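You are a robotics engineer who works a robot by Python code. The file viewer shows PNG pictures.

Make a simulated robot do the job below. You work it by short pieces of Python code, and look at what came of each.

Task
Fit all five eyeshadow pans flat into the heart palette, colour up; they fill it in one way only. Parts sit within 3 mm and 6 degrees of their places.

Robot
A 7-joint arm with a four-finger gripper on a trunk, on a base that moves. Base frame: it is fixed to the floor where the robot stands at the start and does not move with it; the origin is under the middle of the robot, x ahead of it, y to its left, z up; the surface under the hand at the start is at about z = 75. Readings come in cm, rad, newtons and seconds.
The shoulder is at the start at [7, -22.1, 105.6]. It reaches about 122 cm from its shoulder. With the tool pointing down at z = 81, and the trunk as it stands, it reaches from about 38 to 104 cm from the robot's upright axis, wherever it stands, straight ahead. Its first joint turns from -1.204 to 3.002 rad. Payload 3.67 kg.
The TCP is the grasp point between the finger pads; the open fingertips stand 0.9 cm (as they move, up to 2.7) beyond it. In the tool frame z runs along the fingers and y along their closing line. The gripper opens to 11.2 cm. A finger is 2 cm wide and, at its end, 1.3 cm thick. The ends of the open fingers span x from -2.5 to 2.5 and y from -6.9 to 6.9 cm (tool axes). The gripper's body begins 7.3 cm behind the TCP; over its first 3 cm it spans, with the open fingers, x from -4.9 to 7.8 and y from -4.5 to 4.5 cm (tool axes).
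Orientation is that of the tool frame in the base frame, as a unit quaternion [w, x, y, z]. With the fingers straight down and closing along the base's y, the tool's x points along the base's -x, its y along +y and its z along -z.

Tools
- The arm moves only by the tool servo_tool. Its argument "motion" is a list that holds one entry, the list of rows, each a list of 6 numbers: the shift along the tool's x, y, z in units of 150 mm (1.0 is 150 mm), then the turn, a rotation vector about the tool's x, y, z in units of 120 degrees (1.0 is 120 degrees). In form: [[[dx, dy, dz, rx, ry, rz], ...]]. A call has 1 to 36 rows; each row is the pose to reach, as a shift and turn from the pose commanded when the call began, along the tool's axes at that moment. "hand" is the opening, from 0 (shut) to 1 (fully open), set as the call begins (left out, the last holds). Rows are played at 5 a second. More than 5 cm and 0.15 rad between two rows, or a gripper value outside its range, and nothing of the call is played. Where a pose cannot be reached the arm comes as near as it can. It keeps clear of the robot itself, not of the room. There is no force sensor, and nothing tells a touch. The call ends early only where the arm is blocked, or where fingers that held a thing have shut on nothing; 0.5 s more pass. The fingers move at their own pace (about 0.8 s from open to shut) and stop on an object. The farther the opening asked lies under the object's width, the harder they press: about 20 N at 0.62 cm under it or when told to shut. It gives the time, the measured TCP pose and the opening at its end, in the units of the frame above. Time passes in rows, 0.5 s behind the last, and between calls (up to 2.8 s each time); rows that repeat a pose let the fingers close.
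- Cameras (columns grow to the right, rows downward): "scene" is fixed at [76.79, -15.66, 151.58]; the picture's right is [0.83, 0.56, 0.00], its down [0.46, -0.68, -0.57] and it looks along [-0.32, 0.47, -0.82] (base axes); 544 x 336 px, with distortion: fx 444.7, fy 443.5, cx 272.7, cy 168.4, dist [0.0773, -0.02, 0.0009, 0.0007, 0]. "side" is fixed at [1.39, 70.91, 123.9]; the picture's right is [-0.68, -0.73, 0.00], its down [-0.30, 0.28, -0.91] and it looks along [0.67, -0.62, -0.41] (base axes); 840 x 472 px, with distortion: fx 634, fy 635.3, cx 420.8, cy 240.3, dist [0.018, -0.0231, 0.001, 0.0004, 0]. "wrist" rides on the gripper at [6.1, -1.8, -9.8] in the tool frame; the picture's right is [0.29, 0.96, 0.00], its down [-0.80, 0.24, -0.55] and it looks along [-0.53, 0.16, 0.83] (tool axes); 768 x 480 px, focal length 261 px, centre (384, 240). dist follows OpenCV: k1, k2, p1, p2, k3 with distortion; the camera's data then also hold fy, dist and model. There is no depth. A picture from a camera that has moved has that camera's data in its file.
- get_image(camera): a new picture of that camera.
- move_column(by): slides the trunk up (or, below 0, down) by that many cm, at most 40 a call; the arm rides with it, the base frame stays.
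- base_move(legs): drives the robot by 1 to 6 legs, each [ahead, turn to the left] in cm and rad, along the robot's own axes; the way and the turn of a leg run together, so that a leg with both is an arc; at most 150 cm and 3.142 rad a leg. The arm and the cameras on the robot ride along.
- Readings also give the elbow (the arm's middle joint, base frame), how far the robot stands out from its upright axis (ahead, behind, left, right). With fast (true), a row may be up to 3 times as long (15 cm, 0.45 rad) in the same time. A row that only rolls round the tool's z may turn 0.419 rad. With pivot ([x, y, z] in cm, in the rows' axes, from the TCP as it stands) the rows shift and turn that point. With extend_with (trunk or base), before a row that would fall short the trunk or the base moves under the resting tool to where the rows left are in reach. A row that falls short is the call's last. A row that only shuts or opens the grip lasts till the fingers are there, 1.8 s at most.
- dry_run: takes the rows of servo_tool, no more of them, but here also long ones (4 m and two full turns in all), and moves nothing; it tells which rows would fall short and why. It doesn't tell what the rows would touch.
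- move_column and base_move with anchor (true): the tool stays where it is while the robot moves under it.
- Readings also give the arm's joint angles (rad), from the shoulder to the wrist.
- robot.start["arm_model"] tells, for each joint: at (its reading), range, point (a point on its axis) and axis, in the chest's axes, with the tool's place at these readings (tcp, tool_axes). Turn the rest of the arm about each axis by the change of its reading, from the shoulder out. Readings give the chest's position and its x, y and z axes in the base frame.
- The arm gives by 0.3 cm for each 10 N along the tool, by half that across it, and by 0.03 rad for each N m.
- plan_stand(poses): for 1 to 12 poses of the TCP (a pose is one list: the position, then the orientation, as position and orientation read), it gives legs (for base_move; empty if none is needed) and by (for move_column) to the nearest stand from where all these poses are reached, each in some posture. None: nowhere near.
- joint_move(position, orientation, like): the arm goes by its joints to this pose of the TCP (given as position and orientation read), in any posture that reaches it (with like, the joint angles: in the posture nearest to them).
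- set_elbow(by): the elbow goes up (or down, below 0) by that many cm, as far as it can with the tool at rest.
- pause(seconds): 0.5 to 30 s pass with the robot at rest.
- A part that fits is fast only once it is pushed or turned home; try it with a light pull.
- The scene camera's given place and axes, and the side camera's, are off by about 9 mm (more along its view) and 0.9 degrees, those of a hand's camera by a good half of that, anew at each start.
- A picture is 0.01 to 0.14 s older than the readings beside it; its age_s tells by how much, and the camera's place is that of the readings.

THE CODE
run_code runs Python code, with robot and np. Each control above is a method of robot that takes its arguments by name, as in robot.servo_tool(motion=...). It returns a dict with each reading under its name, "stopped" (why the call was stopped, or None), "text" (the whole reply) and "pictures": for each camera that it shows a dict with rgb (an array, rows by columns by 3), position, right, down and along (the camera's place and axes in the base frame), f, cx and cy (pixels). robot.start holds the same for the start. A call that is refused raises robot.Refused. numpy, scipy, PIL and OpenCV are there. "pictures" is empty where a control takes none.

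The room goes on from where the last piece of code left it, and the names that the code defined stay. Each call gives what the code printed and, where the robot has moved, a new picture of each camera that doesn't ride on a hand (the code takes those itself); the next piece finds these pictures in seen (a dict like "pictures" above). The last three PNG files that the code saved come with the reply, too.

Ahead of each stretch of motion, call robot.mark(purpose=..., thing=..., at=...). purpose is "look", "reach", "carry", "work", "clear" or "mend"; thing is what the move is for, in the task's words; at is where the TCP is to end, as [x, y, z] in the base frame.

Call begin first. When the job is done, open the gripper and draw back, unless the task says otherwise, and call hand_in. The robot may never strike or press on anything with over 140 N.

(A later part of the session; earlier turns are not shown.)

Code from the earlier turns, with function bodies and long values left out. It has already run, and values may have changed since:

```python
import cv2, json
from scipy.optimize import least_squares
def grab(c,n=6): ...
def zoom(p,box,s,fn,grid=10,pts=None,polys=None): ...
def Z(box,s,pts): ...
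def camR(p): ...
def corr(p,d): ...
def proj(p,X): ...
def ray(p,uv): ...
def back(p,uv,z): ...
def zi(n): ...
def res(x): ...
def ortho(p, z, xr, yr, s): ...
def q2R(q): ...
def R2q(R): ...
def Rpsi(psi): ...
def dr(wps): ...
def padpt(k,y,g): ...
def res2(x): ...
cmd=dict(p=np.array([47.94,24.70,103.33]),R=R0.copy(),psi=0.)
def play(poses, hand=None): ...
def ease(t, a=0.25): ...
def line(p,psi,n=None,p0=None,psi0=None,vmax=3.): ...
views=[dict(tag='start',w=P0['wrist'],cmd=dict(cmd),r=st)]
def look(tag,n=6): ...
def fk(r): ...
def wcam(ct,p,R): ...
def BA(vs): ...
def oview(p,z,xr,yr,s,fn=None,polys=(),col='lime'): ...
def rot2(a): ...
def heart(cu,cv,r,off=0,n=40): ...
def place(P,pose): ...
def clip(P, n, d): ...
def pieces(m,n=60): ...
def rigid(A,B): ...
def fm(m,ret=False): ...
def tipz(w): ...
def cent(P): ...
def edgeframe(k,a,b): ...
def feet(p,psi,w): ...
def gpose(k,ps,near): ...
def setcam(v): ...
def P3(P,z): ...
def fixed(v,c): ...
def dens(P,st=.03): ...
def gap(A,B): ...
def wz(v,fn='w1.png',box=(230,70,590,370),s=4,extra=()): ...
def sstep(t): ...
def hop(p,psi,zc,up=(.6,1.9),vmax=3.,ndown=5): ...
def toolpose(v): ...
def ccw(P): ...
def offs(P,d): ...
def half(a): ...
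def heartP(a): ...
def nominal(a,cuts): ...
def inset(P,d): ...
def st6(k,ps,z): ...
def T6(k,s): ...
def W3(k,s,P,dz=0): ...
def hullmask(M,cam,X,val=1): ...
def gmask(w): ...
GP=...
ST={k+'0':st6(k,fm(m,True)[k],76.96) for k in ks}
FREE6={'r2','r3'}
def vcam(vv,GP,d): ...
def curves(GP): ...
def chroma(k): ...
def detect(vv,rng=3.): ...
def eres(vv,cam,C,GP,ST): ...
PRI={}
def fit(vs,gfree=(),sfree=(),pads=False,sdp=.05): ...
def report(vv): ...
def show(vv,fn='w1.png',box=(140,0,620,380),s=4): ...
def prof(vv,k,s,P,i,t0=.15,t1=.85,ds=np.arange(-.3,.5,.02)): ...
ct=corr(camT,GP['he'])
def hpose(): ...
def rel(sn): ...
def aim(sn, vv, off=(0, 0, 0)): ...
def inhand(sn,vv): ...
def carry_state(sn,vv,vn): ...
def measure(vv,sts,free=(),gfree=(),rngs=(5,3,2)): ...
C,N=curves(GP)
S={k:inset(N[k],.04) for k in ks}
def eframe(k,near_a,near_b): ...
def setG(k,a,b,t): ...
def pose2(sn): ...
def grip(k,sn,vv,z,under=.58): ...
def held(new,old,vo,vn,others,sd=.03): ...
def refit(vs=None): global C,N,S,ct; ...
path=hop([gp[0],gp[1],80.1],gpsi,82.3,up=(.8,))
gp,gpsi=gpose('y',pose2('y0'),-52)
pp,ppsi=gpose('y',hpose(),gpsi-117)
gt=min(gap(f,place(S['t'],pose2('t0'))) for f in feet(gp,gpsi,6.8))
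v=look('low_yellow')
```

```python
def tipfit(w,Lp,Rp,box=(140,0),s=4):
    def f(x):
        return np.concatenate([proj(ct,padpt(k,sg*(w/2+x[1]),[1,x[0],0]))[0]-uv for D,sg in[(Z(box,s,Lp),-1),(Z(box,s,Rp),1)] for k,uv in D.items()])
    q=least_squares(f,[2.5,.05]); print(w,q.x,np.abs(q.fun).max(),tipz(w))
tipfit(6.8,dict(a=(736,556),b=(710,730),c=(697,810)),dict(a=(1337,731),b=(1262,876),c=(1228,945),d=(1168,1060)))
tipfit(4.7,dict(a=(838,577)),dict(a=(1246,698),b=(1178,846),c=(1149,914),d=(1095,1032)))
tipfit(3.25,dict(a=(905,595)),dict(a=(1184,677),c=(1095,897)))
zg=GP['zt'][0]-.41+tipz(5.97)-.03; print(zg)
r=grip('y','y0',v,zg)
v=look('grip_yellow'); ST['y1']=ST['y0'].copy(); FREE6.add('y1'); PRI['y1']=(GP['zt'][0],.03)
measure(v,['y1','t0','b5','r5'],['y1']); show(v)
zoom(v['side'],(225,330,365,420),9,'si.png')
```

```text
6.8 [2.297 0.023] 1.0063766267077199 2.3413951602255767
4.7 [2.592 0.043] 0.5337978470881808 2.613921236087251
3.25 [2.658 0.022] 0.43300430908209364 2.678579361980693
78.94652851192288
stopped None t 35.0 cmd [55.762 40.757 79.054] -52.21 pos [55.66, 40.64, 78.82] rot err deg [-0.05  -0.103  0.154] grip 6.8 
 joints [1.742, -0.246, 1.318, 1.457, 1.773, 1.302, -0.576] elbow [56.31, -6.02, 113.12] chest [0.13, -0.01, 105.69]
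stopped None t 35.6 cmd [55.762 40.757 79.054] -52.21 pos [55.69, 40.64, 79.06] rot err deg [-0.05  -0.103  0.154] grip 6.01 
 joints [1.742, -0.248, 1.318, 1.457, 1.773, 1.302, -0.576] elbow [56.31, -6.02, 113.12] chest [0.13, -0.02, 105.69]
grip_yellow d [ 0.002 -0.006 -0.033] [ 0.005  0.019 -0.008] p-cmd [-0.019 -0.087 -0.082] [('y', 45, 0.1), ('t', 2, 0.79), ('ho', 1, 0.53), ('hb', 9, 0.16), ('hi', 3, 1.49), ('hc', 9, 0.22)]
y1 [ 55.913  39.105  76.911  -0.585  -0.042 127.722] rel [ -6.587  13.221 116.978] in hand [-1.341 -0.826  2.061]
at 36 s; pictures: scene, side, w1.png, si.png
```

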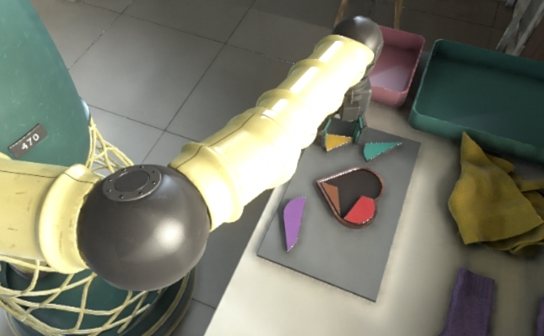

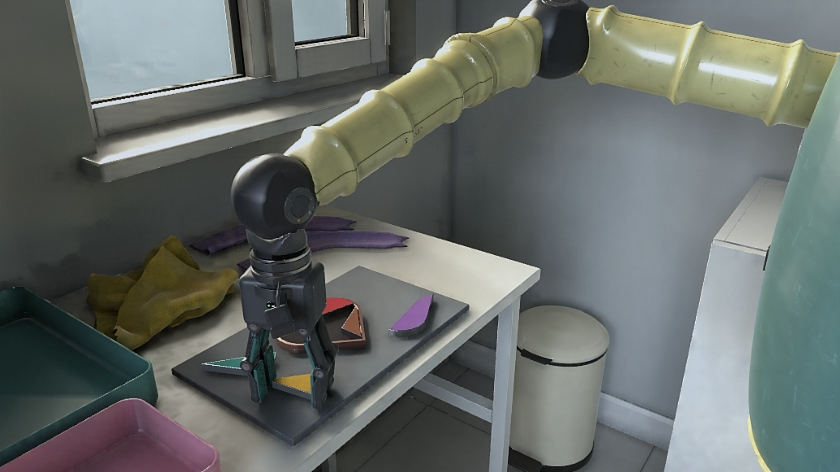

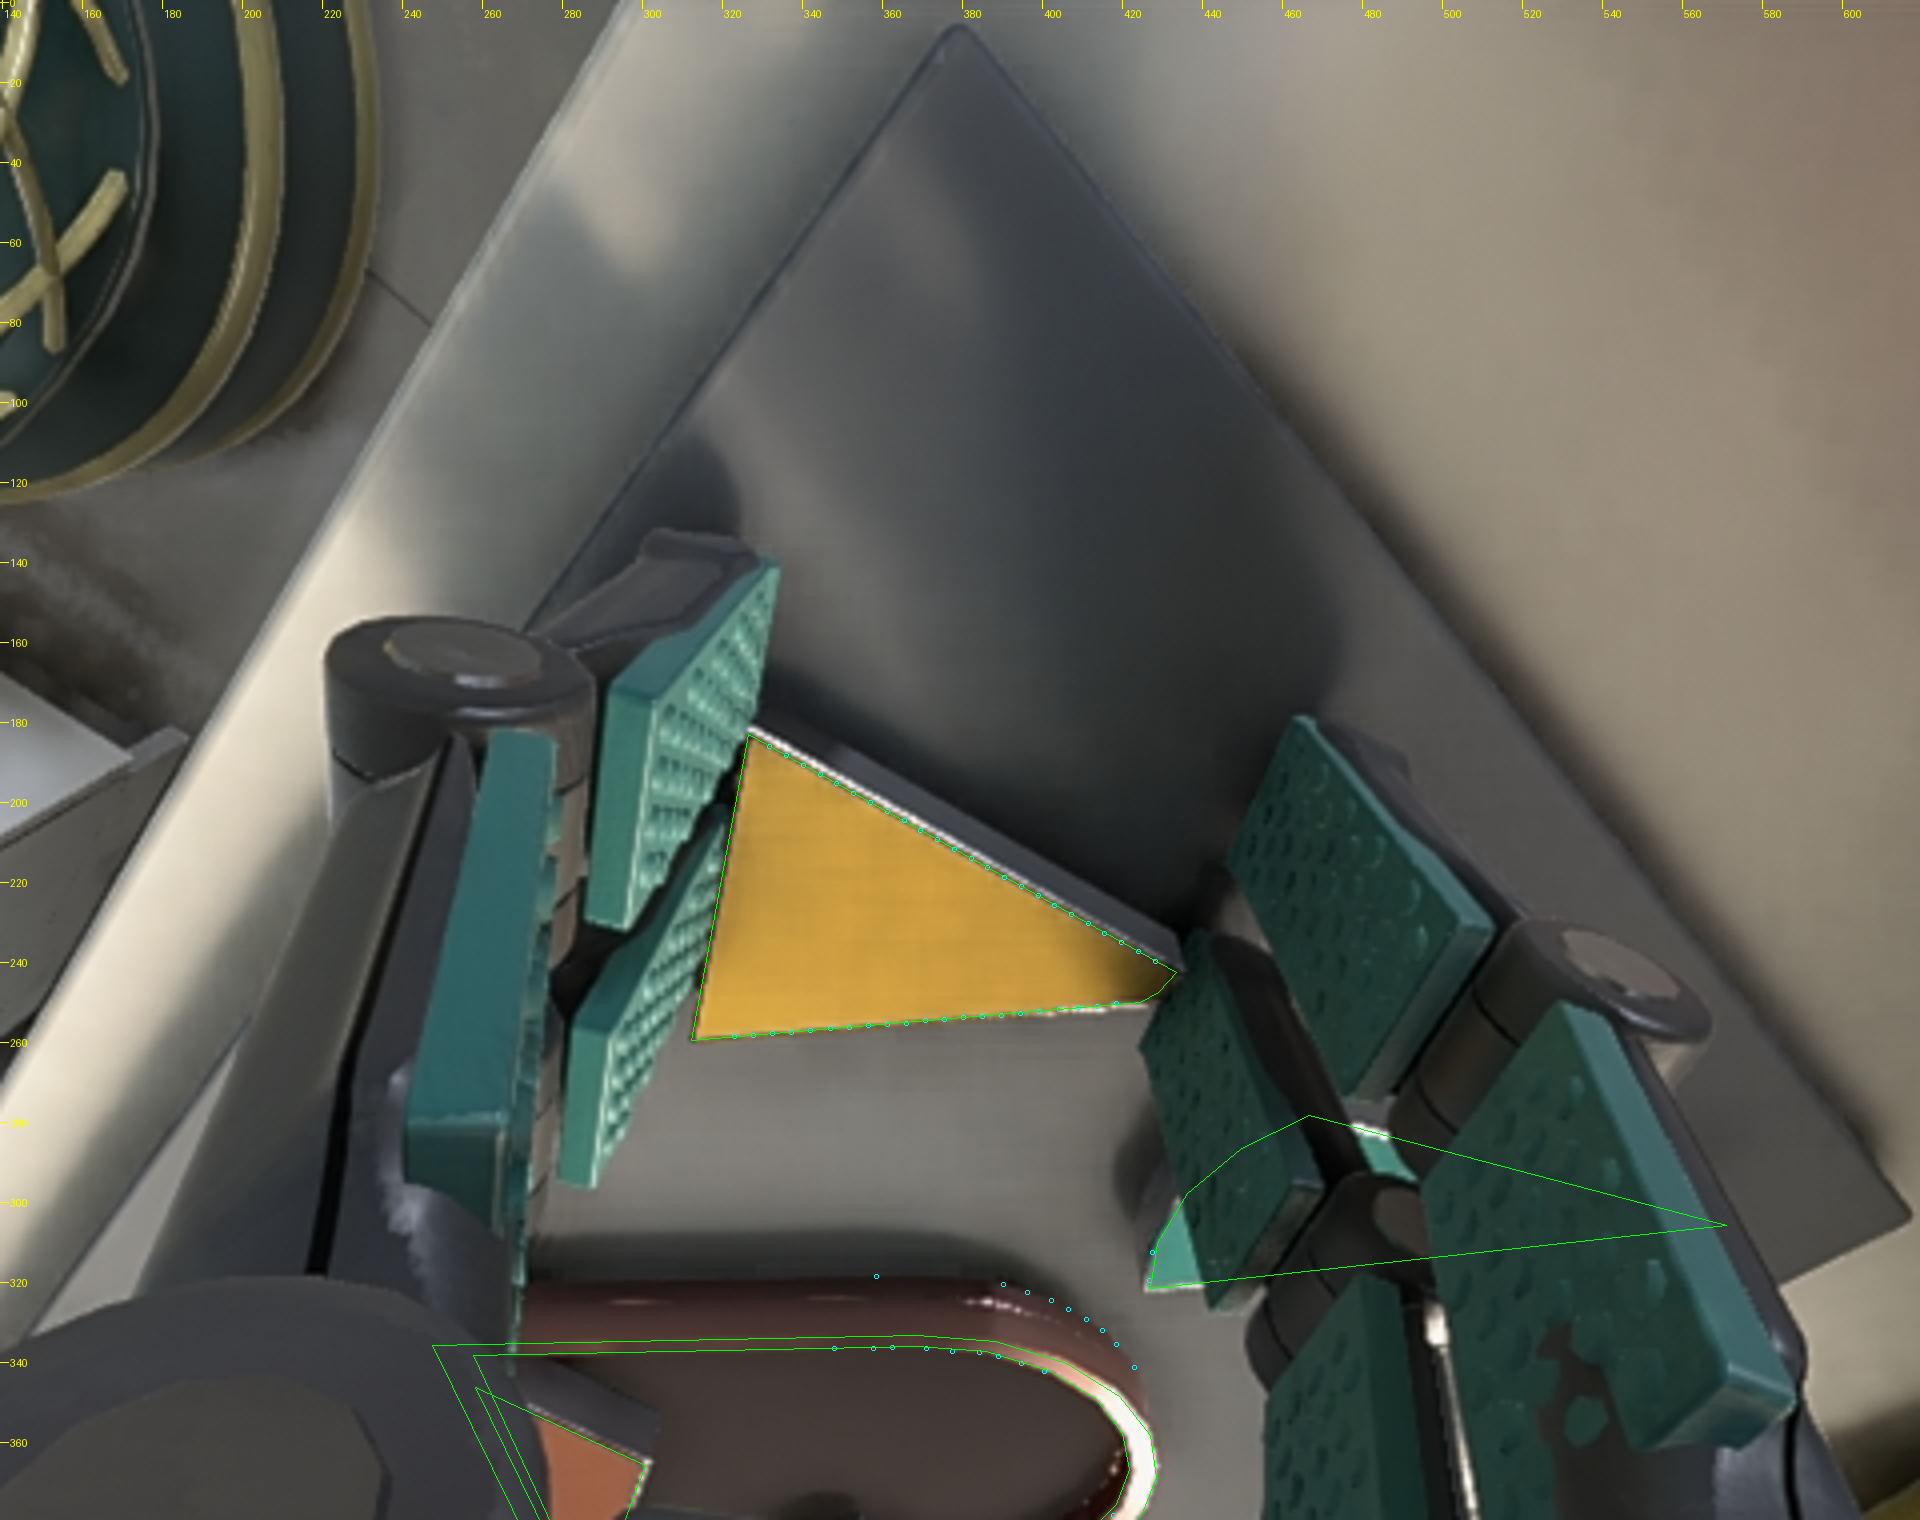

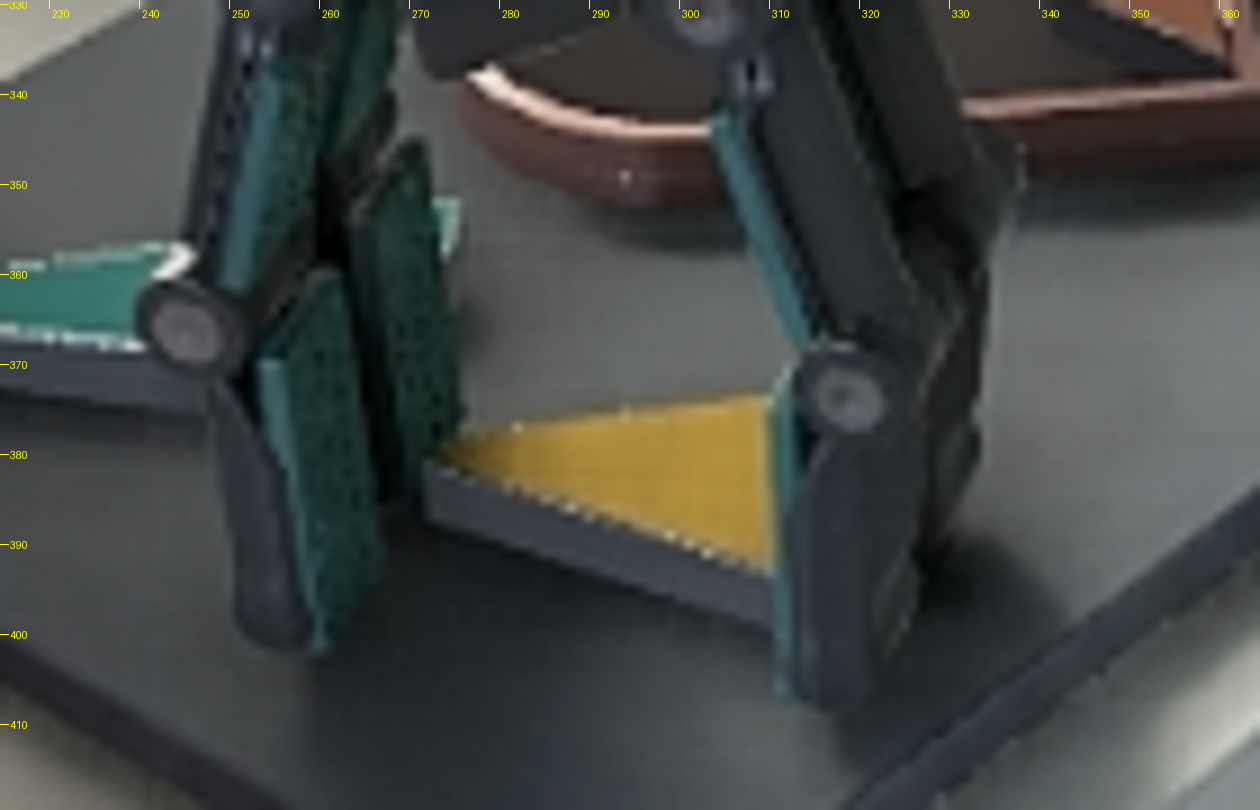

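```python
pn,dp,da=aim('y1',v,(.04,.15,0)); print(pn,da)
robot.mark(purpose='carry',thing='yellow eyeshadow pan',at=[float(pn[0]),float(pn[1]),79.95])
r=play(hop([pn[0],pn[1],80.75],cmd['psi']+da,82.6))
vg=v; v=look('over_yellow')
held('y2','y1',vg,v,['r5','b5','p0','t0']); show(v)
def gaps(sn,others,ps=None):
    k=sn[0]; P=place(S[k],pose2(sn) if ps is None else ps); o={s:round(min(gap(P,place(S[s[0]],pose2(s))),gap(place(S[s[0]],pose2(s)),P)),3) for s in others}
    c=(place(C['hi'][0],hpose())*100).astype(np.float32); o['rim']=round(min(cv2.pointPolygonTest(c,(float(a[0]*100),float(a[1]*100)),True)/100 for a in dens(P)),3); return o
print(gaps('y2',['r5','b5']))
```

```text
[66.334 26.941] -116.97799333981902
stopped None t 40.1 cmd [66.334 26.941 80.75 ] -169.19 pos [66.3, 26.91, 80.68] rot err deg [ 0.125 -0.103 -0.031] grip 6.01 
 joints [1.892, -0.037, 1.141, 1.539, 1.936, 1.162, 1.243] elbow [56.67, -17.07, 120.47] chest [0.13, -0.03, 105.69]
over_yellow d [-0.042  0.022 -0.059] [ 0.011 -0.005 -0.169] p-cmd [-0.01  -0.074 -0.111] [('y', 45, 0.08), ('r', 44, 0.22), ('b', 8, 0.1), ('p', 26, 0.24), ('t', 69, 0.39), ('ho', 56, 0.5), ('hb', 10, 0.61), ('hi', 41, 0.19)]
y2 [64.855 27.421 78.578 -0.004 -0.01  10.672] rel [ 0.019  0.074 -0.072] in hand [-1.345 -0.806  2.062] was [-1.341 -0.826  2.061]
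{'r5': 0.109, 'b5': 0.06, 'rim': 0.124}
at 40 s; pictures: scene, side, w1.png
```

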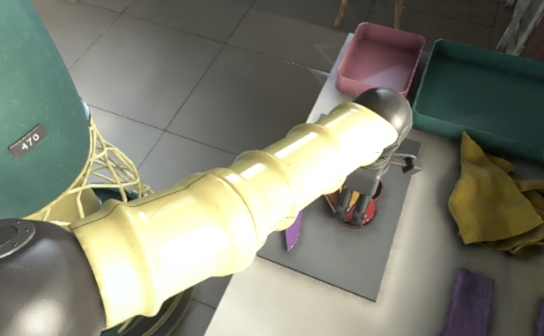

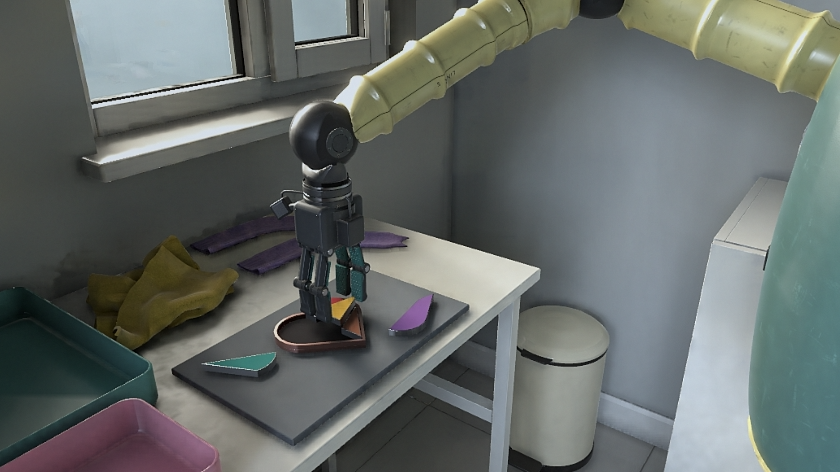

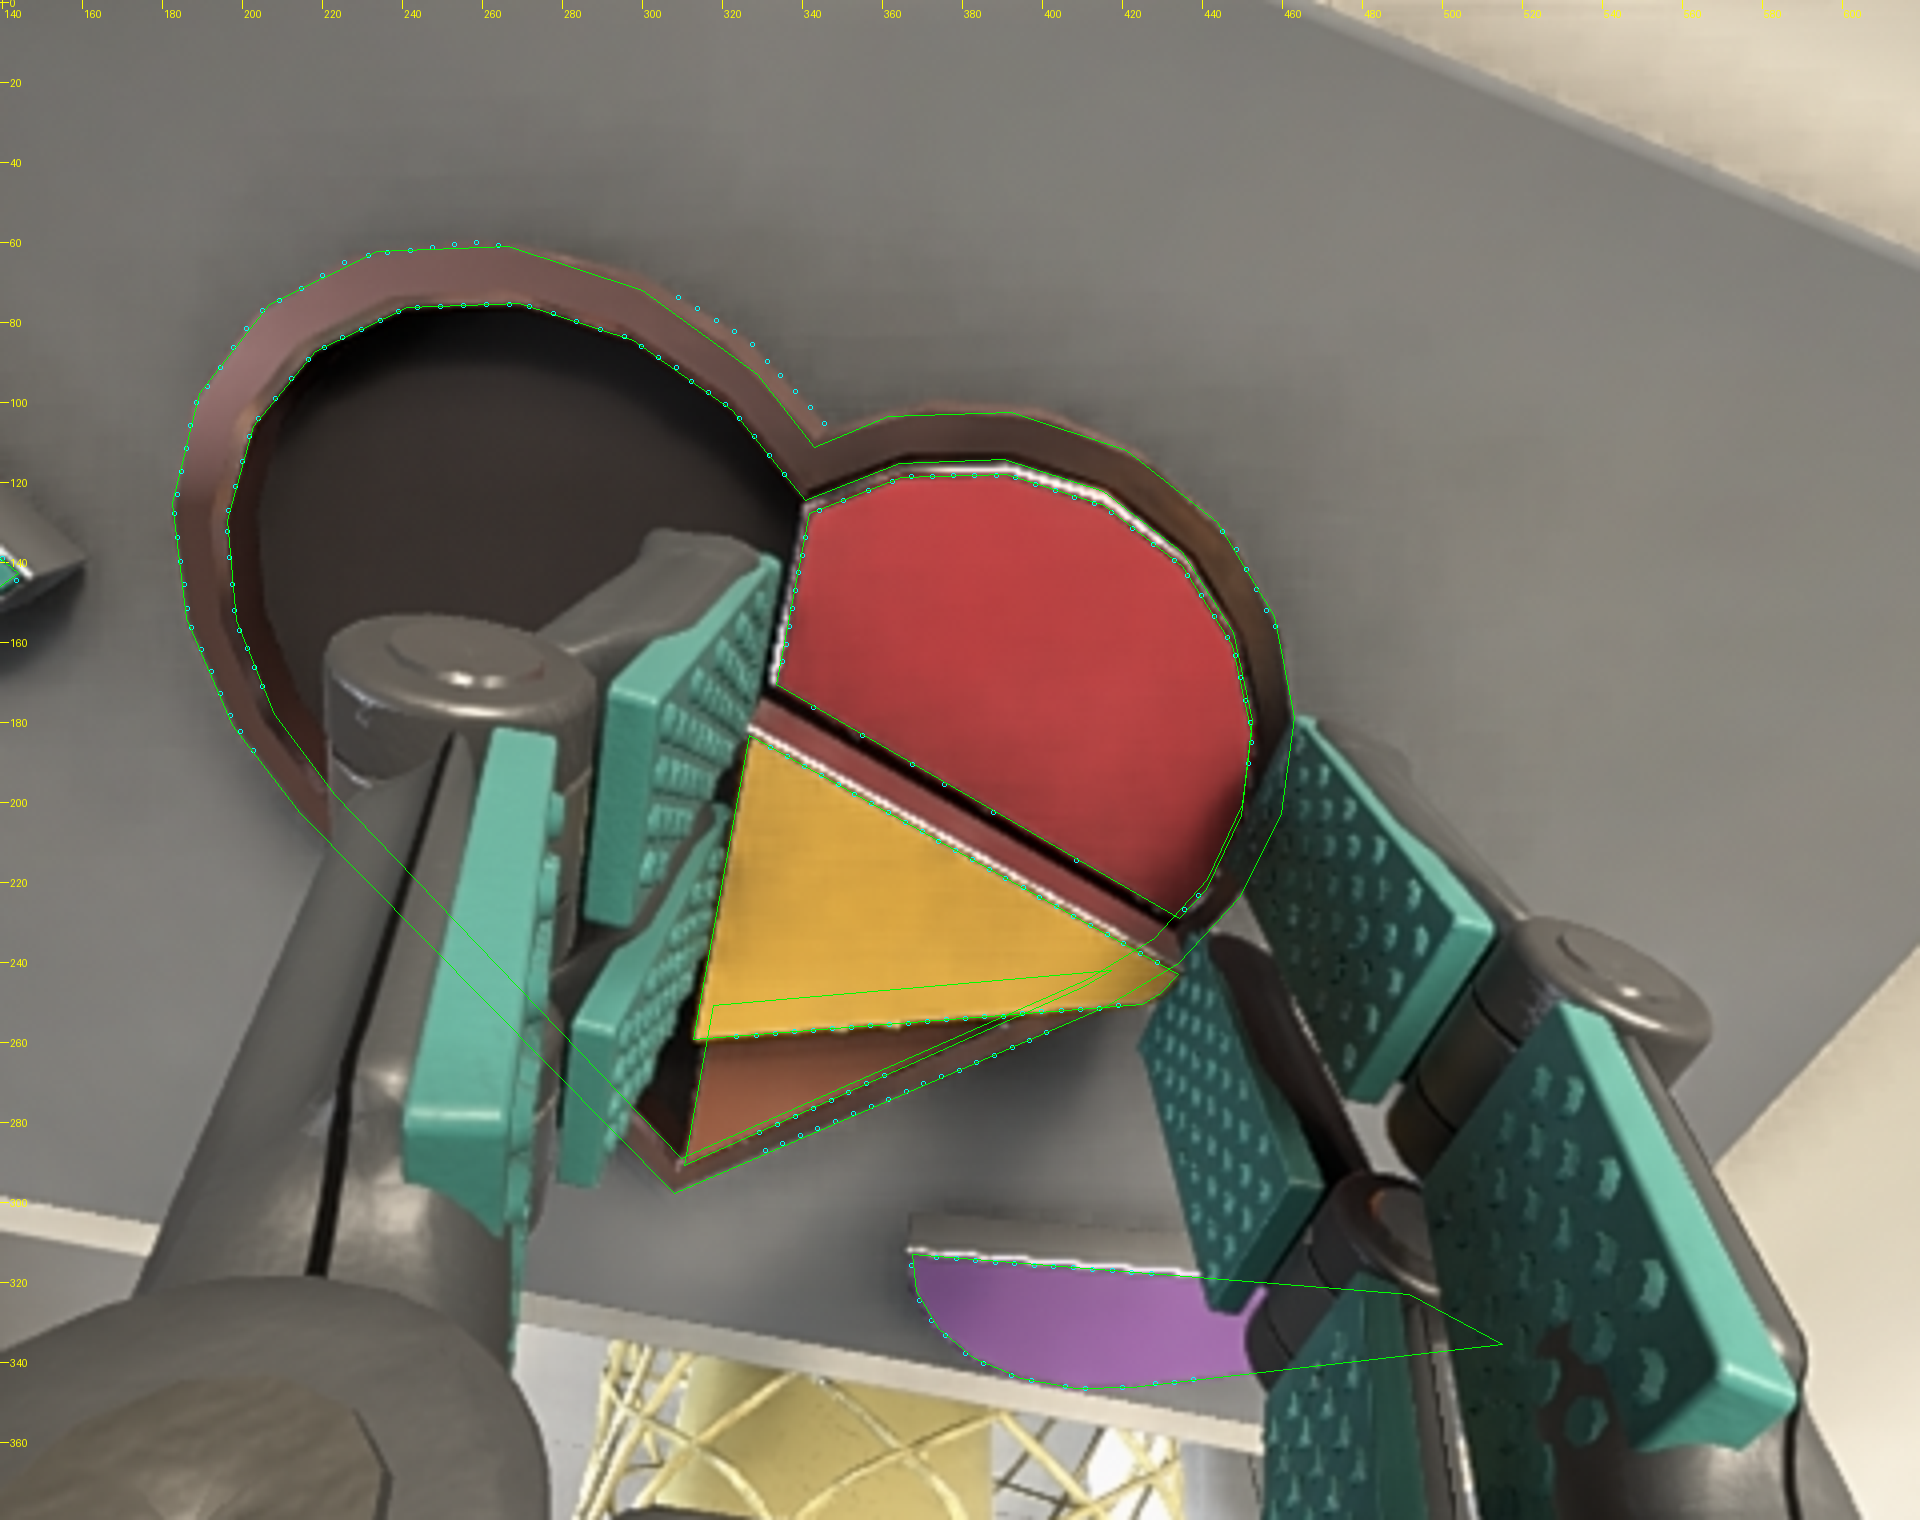

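```python
_,dp1,da=aim('y2',v,(.045,.06,.1)); _,dp2,_=aim('y2',v,(.045,.0,.1))
psi=cmd['psi']+da; zf=79.92-(v['p'][2]-cmd['p'][2]); c0=cmd['p'][:2].copy(); print(dp1,dp2,da,zf)
r=play([(np.r_[c0+d,z],psi) for d,z in[(dp1,80.6),(dp1,80.42),(dp1,80.25),(dp2,80.1),(dp2,zf)]])
v0=v; v=look('in_yellow'); held('y3','y2',v0,v,['r5','b5','p0','t0']); show(v); print(gaps('y3',['r5','b5']))
```

```text
[ 0.03  -0.005] [ 0.041 -0.064] 0.17229137867738586 80.03069248729123
stopped None t 41.4 cmd [66.374 26.877 80.031] -169.01 pos [66.22, 26.87, 80.07] rot err deg [ 0.136 -0.217 -0.203] grip 6.01 
 joints [1.887, -0.04, 1.136, 1.541, 1.93, 1.155, 1.246] elbow [56.66, -17.11, 120.24] chest [0.13, -0.03, 105.69]
in_yellow d [-0.024 -0.01  -0.014] [ 0.009 -0.023 -0.131] p-cmd [-0.112  0.006 -0.008] [('y', 45, 0.07), ('r', 37, 0.15), ('b', 13, 0.19), ('p', 27, 0.3), ('t', 62, 0.41), ('ho', 62, 0.56), ('hb', 10, 0.67), ('hi', 47, 0.32)]
y3 [64.802 27.436 77.961 -0.024 -0.06  10.717] rel [-0.03   0.099 -0.028] in hand [-1.337 -0.807  2.061] was [-1.345 -0.806  2.062]
{'r5': 0.161, 'b5': 0.026, 'rim': 0.117}
at 41 s; pictures: scene, side, w1.png
```

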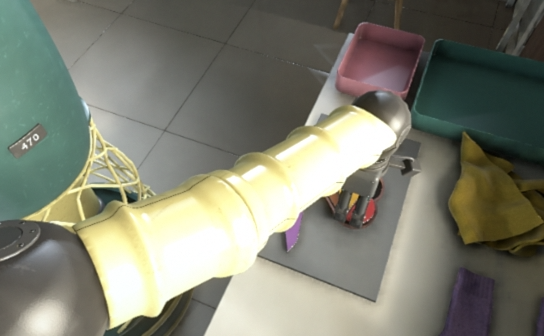

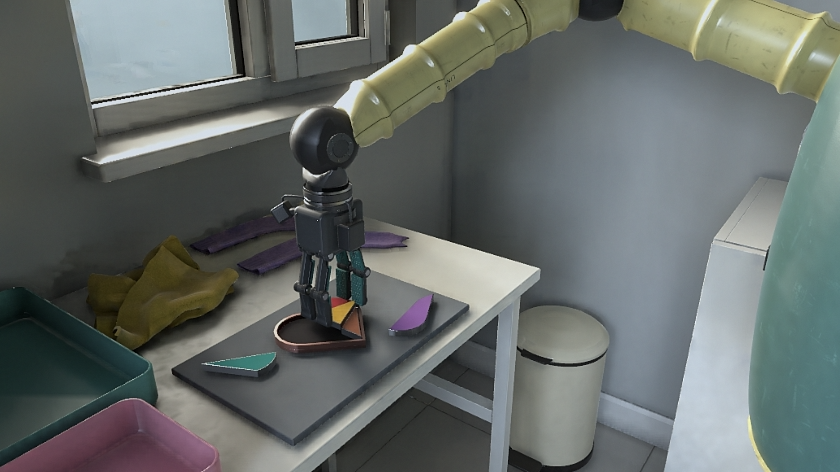

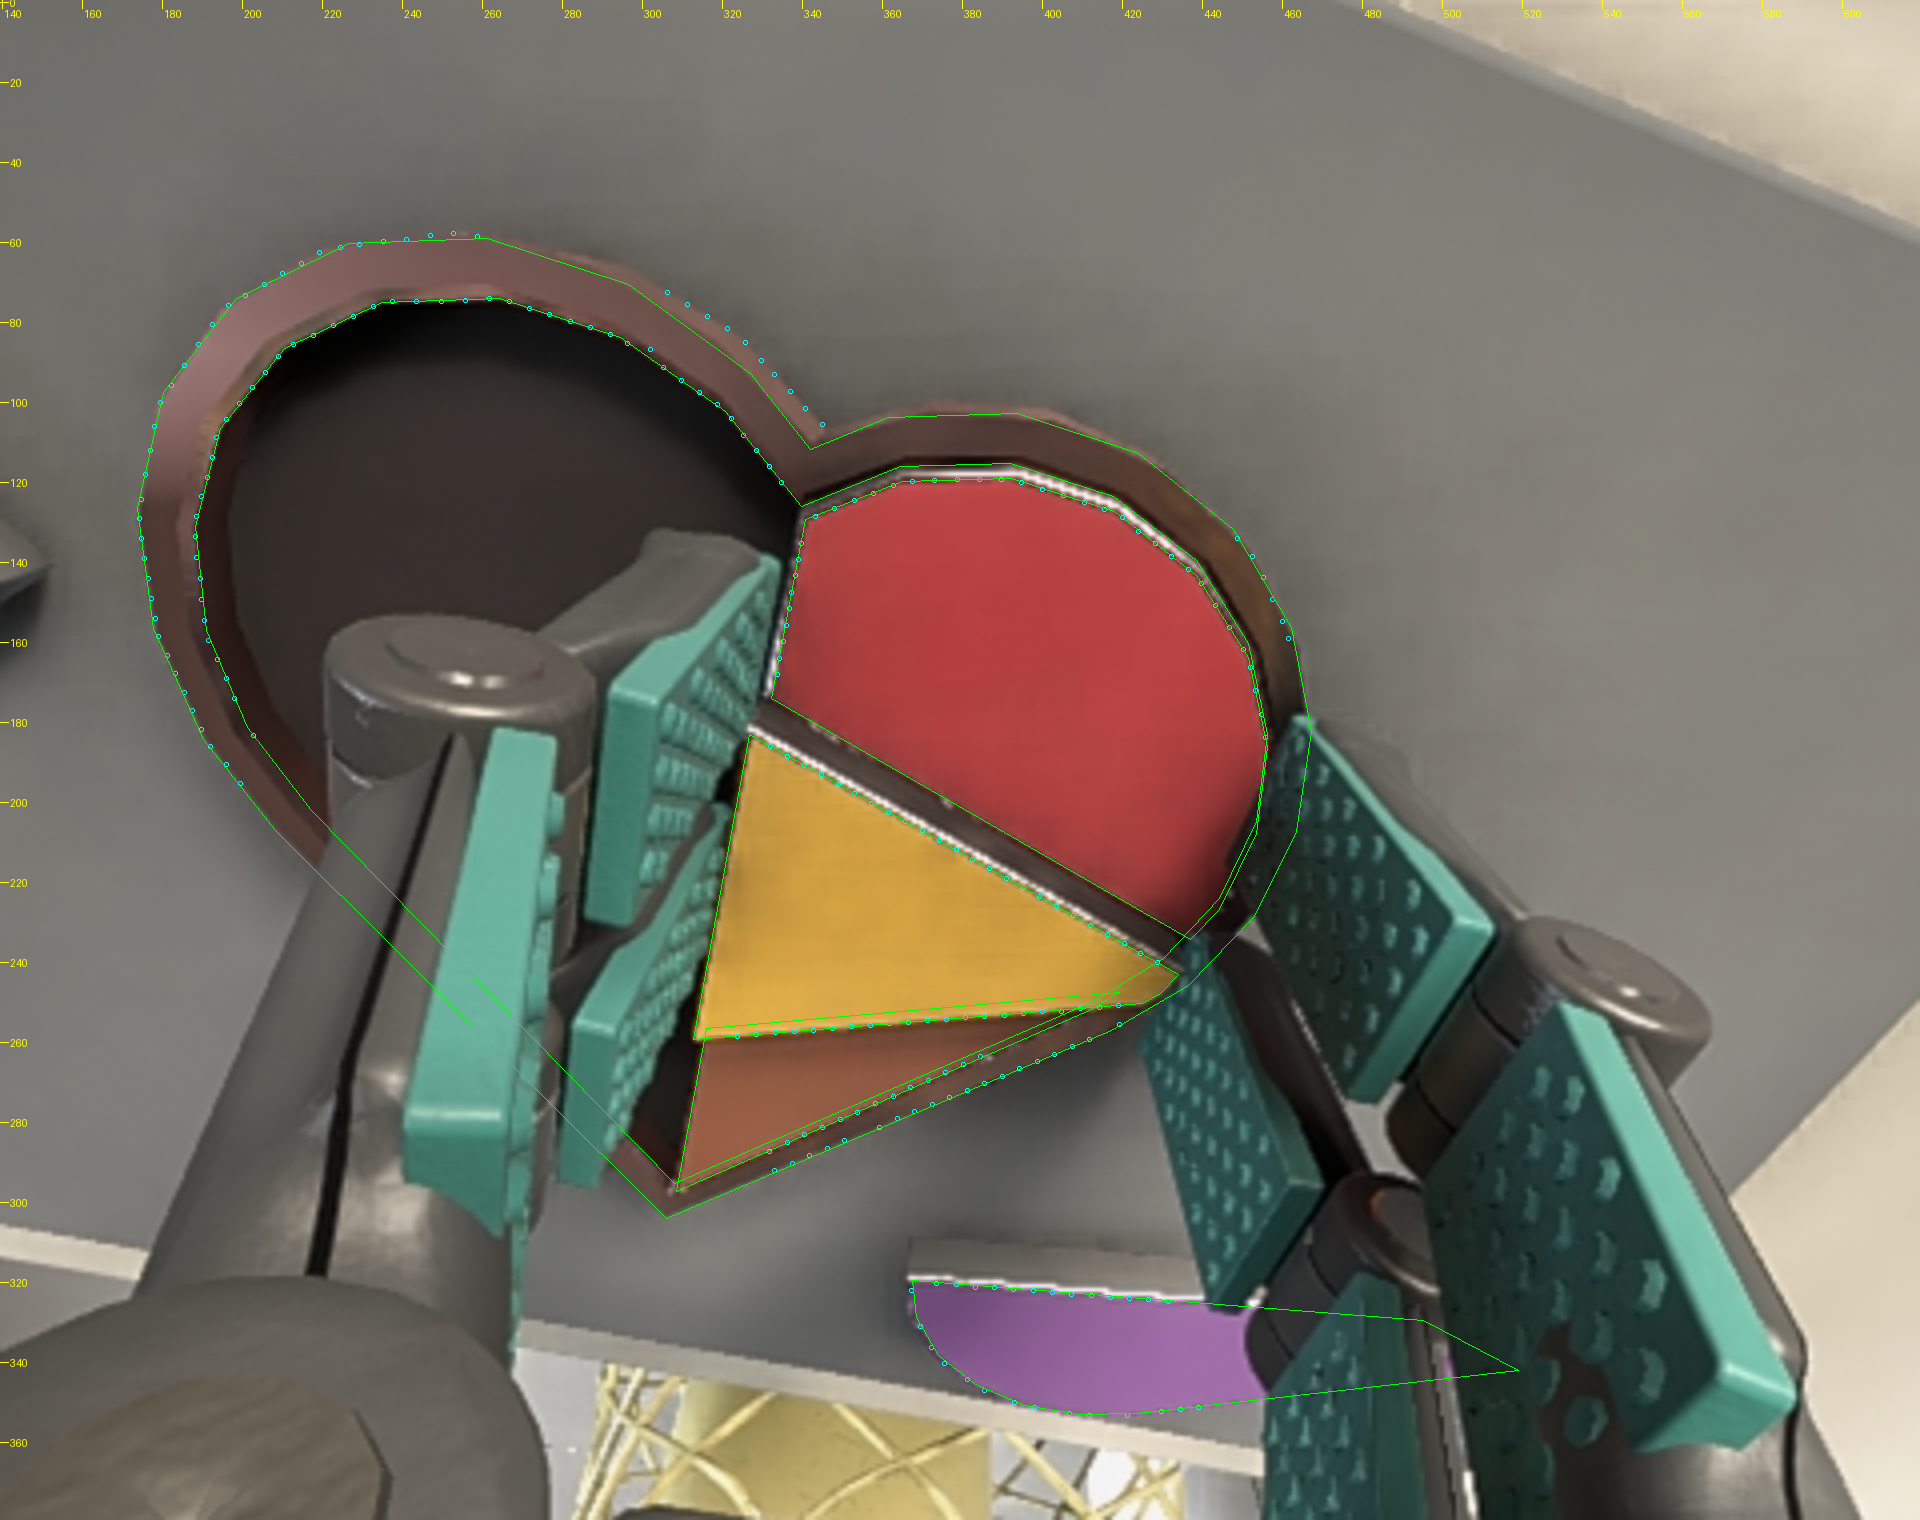

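```python
_,dp,da=aim('y3',v,(.04,-.015,0)); print(dp)
robot.mark(purpose='carry',thing='yellow eyeshadow pan',at=[float(c) for c in cmd['p']+np.r_[dp,-.07]])
r=play([(cmd['p']+np.r_[dp,-.07],cmd['psi'])])
v0=v; v=look('in_yellow2'); held('y4','y3',v0,v,['r5','b5','p0','t0']); print(gaps('y4',['r5','b5']))
```

```text
[ 0.091 -0.098]
stopped None t 41.9 cmd [66.465 26.779 79.961] -169.01 pos [66.25, 26.82, 80.05] rot err deg [ 0.011 -0.114 -0.203] grip 6.01 
 joints [1.887, -0.04, 1.136, 1.539, 1.93, 1.157, 1.244] elbow [56.78, -16.88, 120.26] chest [0.11, -0.03, 105.7]
in_yellow2 d [-0.043  0.009 -0.021] [-0.039  0.015 -0.062] p-cmd [-0.162  0.066  0.042] [('y', 45, 0.07), ('r', 30, 0.67), ('b', 14, 0.38), ('p', 27, 0.28), ('t', 61, 0.44), ('ho', 62, 0.62), ('hb', 10, 0.65), ('hi', 46, 0.3)]
y4 [64.84  27.388 77.942 -0.007 -0.016 10.678] rel [-0.002  0.046 -0.066] in hand [-1.338 -0.804  2.061] was [-1.337 -0.807  2.061]
{'r5': 0.122, 'b5': 0.03, 'rim': 0.089}
at 42 s; pictures: scene, side
```

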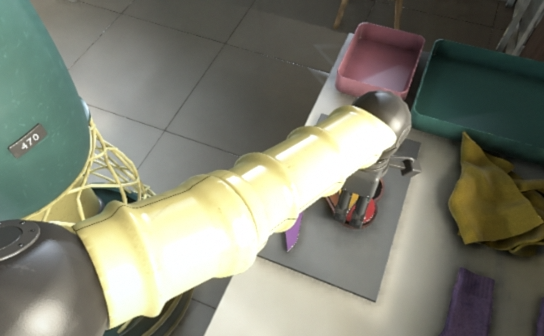

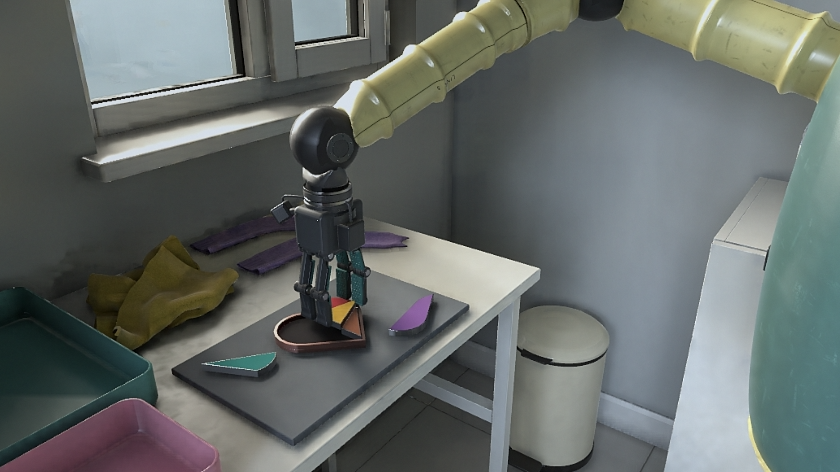

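```python
for vv,yn in [(views[-3],'y2'),(views[-2],'y3'),(views[-1],'y4')]:
    ST['r6']=ST['r5'].copy(); ST['b6']=ST['b5'].copy()
    measure(vv,[yn,'r6','b5','p0','t0'],['r6',yn],rngs=(3,2)); 
    if vv is not views[-1]: vv['st'][1]='r5'
show(v,box=(280,90,500,320),s=7)
zoom(v['side'],(285,270,385,350),13,'si.png')
```

```text
over_yellow d [-0.047  0.015 -0.057] [ 0.038 -0.023 -0.216] p-cmd [-0.015 -0.08  -0.108] [('y', 45, 0.08), ('r', 45, 0.2), ('b', 8, 0.11), ('p', 26, 0.27), ('t', 69, 0.36), ('ho', 56, 0.49), ('hb', 10, 0.61), ('hi', 41, 0.18)]
r6 [68.148 26.947 77.442  0.     0.    10.417] rel [ 0.023 -0.02  -0.328] in hand [1.809 0.259 3.201]
y2 [64.851 27.416 78.579 -0.006 -0.015 10.639] rel [ 0.014  0.071 -0.106] in hand [-1.346 -0.807  2.063]
in_yellow d [-0.028 -0.017 -0.011] [ 0.036 -0.049 -0.175] p-cmd [-0.116 -0.001 -0.005] [('y', 45, 0.07), ('r', 37, 0.1), ('b', 13, 0.15), ('p', 27, 0.33), ('t', 62, 0.39), ('ho', 63, 0.55), ('hb', 10, 0.67), ('hi', 47, 0.31)]
r6 [68.15  26.947 77.442  0.     0.    10.485] rel [ 0.025 -0.021 -0.259] in hand [1.868 0.284 2.587]
y3 [64.797 27.43  77.961 -0.029 -0.072 10.687] rel [-0.036  0.094 -0.057] in hand [-1.339 -0.806  2.065]
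in_yellow2 d [-0.052 -0.009 -0.012] [ 0.025 -0.042 -0.166] p-cmd [-0.171  0.048  0.051] [('y', 45, 0.07), ('r', 36, 0.15), ('b', 14, 0.25), ('p', 27, 0.34), ('t', 61, 0.38), ('ho', 61, 0.56), ('hb', 10, 0.68), ('hi', 48, 0.24)]
r6 [68.149 26.922 77.442  0.     0.    11.592] rel [ 0.019 -0.045  0.847] in hand [1.839 0.248 2.57 ]
y4 [64.829 27.374 77.942 -0.014 -0.036 10.605] rel [-0.015  0.033 -0.139] in hand [-1.342 -0.803  2.069]
at 42 s; pictures: w1.png, si.png
```

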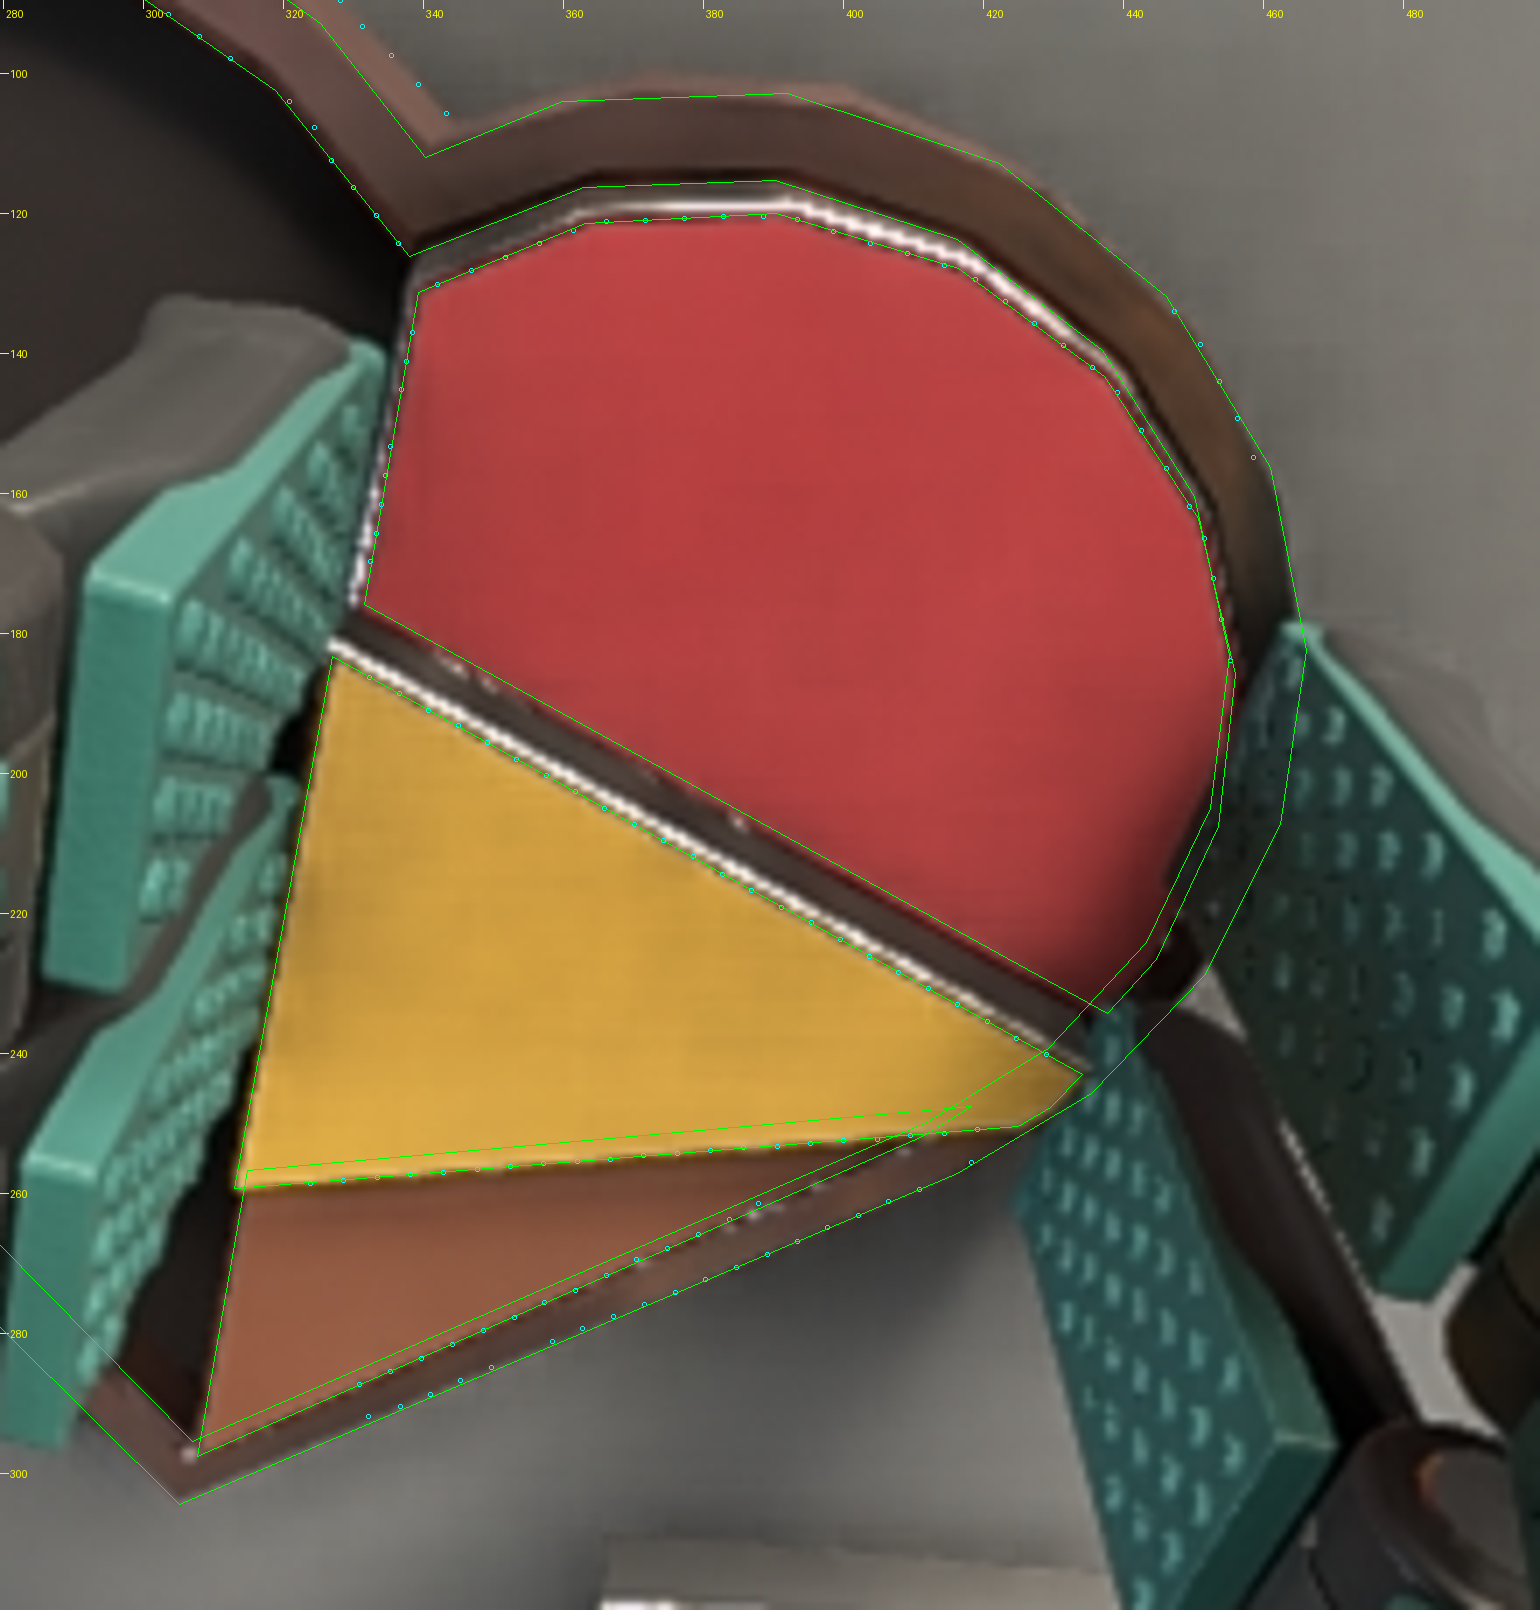

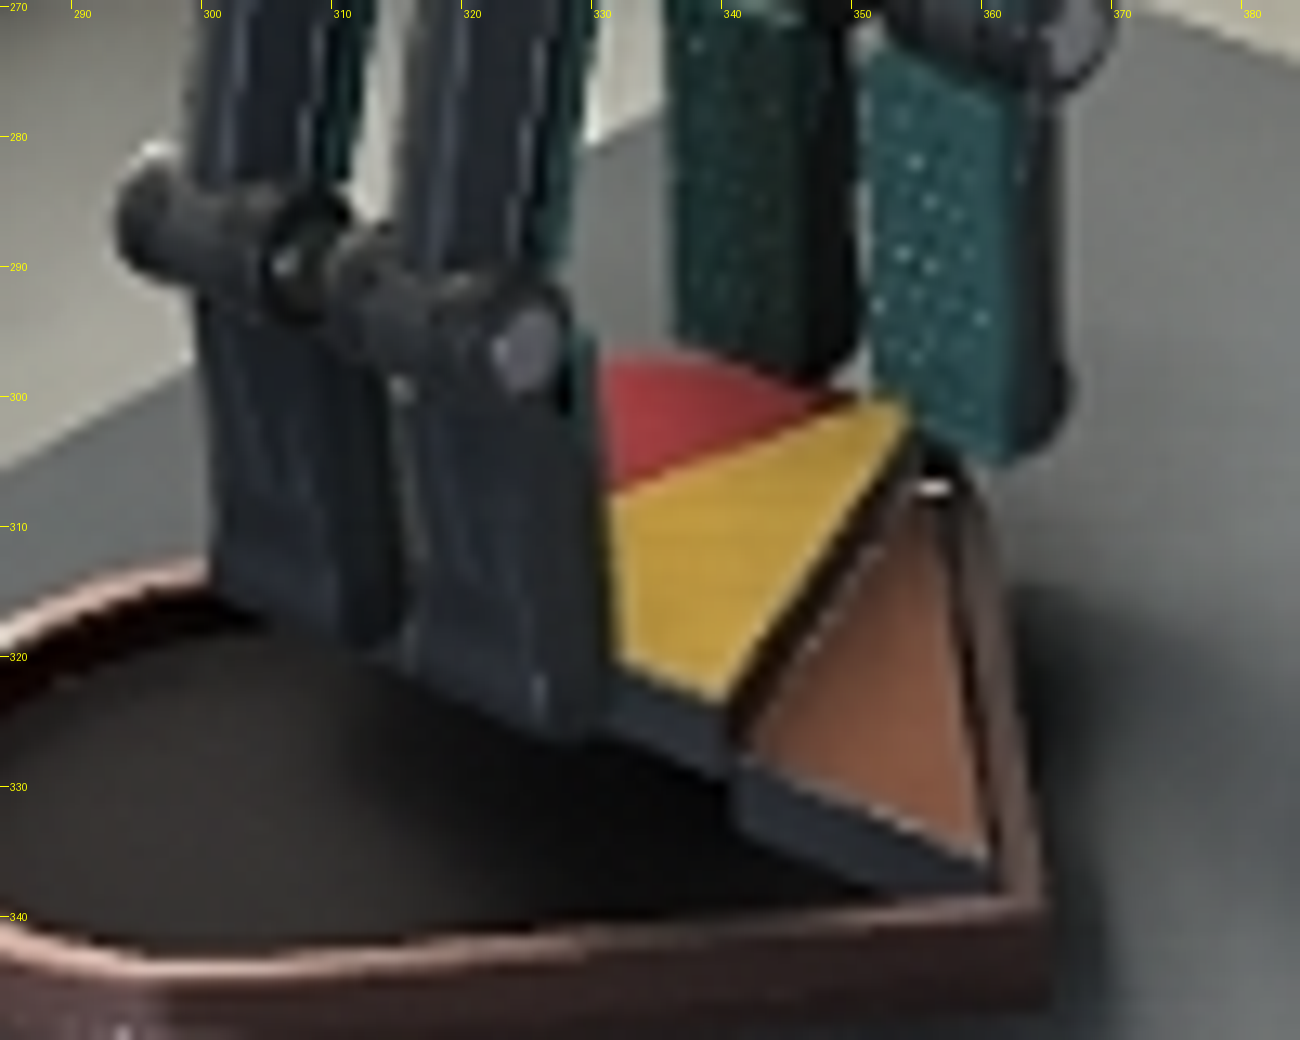

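```python
robot.mark(purpose='clear',thing='yellow eyeshadow pan',at=[float(c) for c in cmd['p']])
r=play([(cmd['p']+[-.04,0,.08],cmd['psi'])]*2,hand=6.8/11.2)
v0=v; v=look('rel_yellow'); ST['y5']=st6('y',hpose(),77.44); FREE6.add('y5'); ST['r7']=ST['r6'].copy(); ST['b7']=ST['b5'].copy()
measure(v,['y5','b7','r7','p0','t0'],['y5','b7','r7'],rngs=(3,2,2)); 
FREE6.discard('y5'); ST['y5'][2:5]=[77.44,0,0]; measure(v,['y5','b7','r7','p0','t0'],['y5','b7','r7'],rngs=(2,2)); show(v,box=(280,90,500,320),s=7)
zoom(v['side'],(285,270,385,350),13,'si.png')
```

```text
stopped None t 42.9 cmd [66.425 26.779 80.041] -169.01 pos [66.23, 26.9, 80.0] rot err deg [ 0.011 -0.114 -0.203] grip 6.8 
 joints [1.887, -0.04, 1.136, 1.539, 1.93, 1.157, 1.244] elbow [56.78, -16.88, 120.26] chest [0.13, -0.03, 105.69]
rel_yellow d [-0.072  0.014 -0.016] [ 0.016 -0.029 -0.239] p-cmd [-0.111  0.025 -0.053] [('y', 60, 0.09), ('b', 40, 0.13), ('r', 71, 0.12), ('p', 31, 0.3), ('t', 60, 0.37), ('ho', 58, 0.58), ('hb', 10, 0.67), ('hi', 36, 0.37)]
y5 [64.847 27.336 77.401  0.264 -0.328 10.689] rel [-0.004 -0.008 -0.055] in hand [-1.349 -0.787  2.586]
b7 [61.854 27.15  77.442  0.     0.    11.043] rel [-0.026  0.073  0.298] in hand [-4.326 -1.151  2.54 ]
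r7 [68.135 26.946 77.442  0.     0.    10.74 ] rel [ 0.01  -0.019 -0.005] in hand [1.813 0.195 2.548]
rel_yellow d [-0.07   0.013 -0.014] [ 0.013 -0.025 -0.236] p-cmd [-0.109  0.024 -0.051] [('y', 60, 0.19), ('b', 40, 0.13), ('r', 71, 0.12), ('p', 31, 0.3), ('t', 60, 0.37), ('ho', 57, 0.58), ('hb', 10, 0.68), ('hi', 35, 0.23)]
y5 [64.871 27.342 77.442  0.     0.    10.778] rel [ 0.02  -0.006  0.034] in hand [-1.326 -0.79   2.546]
b7 [61.854 27.148 77.442  0.     0.    11.047] rel [-0.026  0.071  0.302] in hand [-4.328 -1.15   2.542]
r7 [68.137 26.945 77.442  0.     0.    10.745] rel [ 0.011 -0.02   0.001] in hand [1.812 0.195 2.55 ]
at 43 s; pictures: scene, side, w1.png, si.png
```

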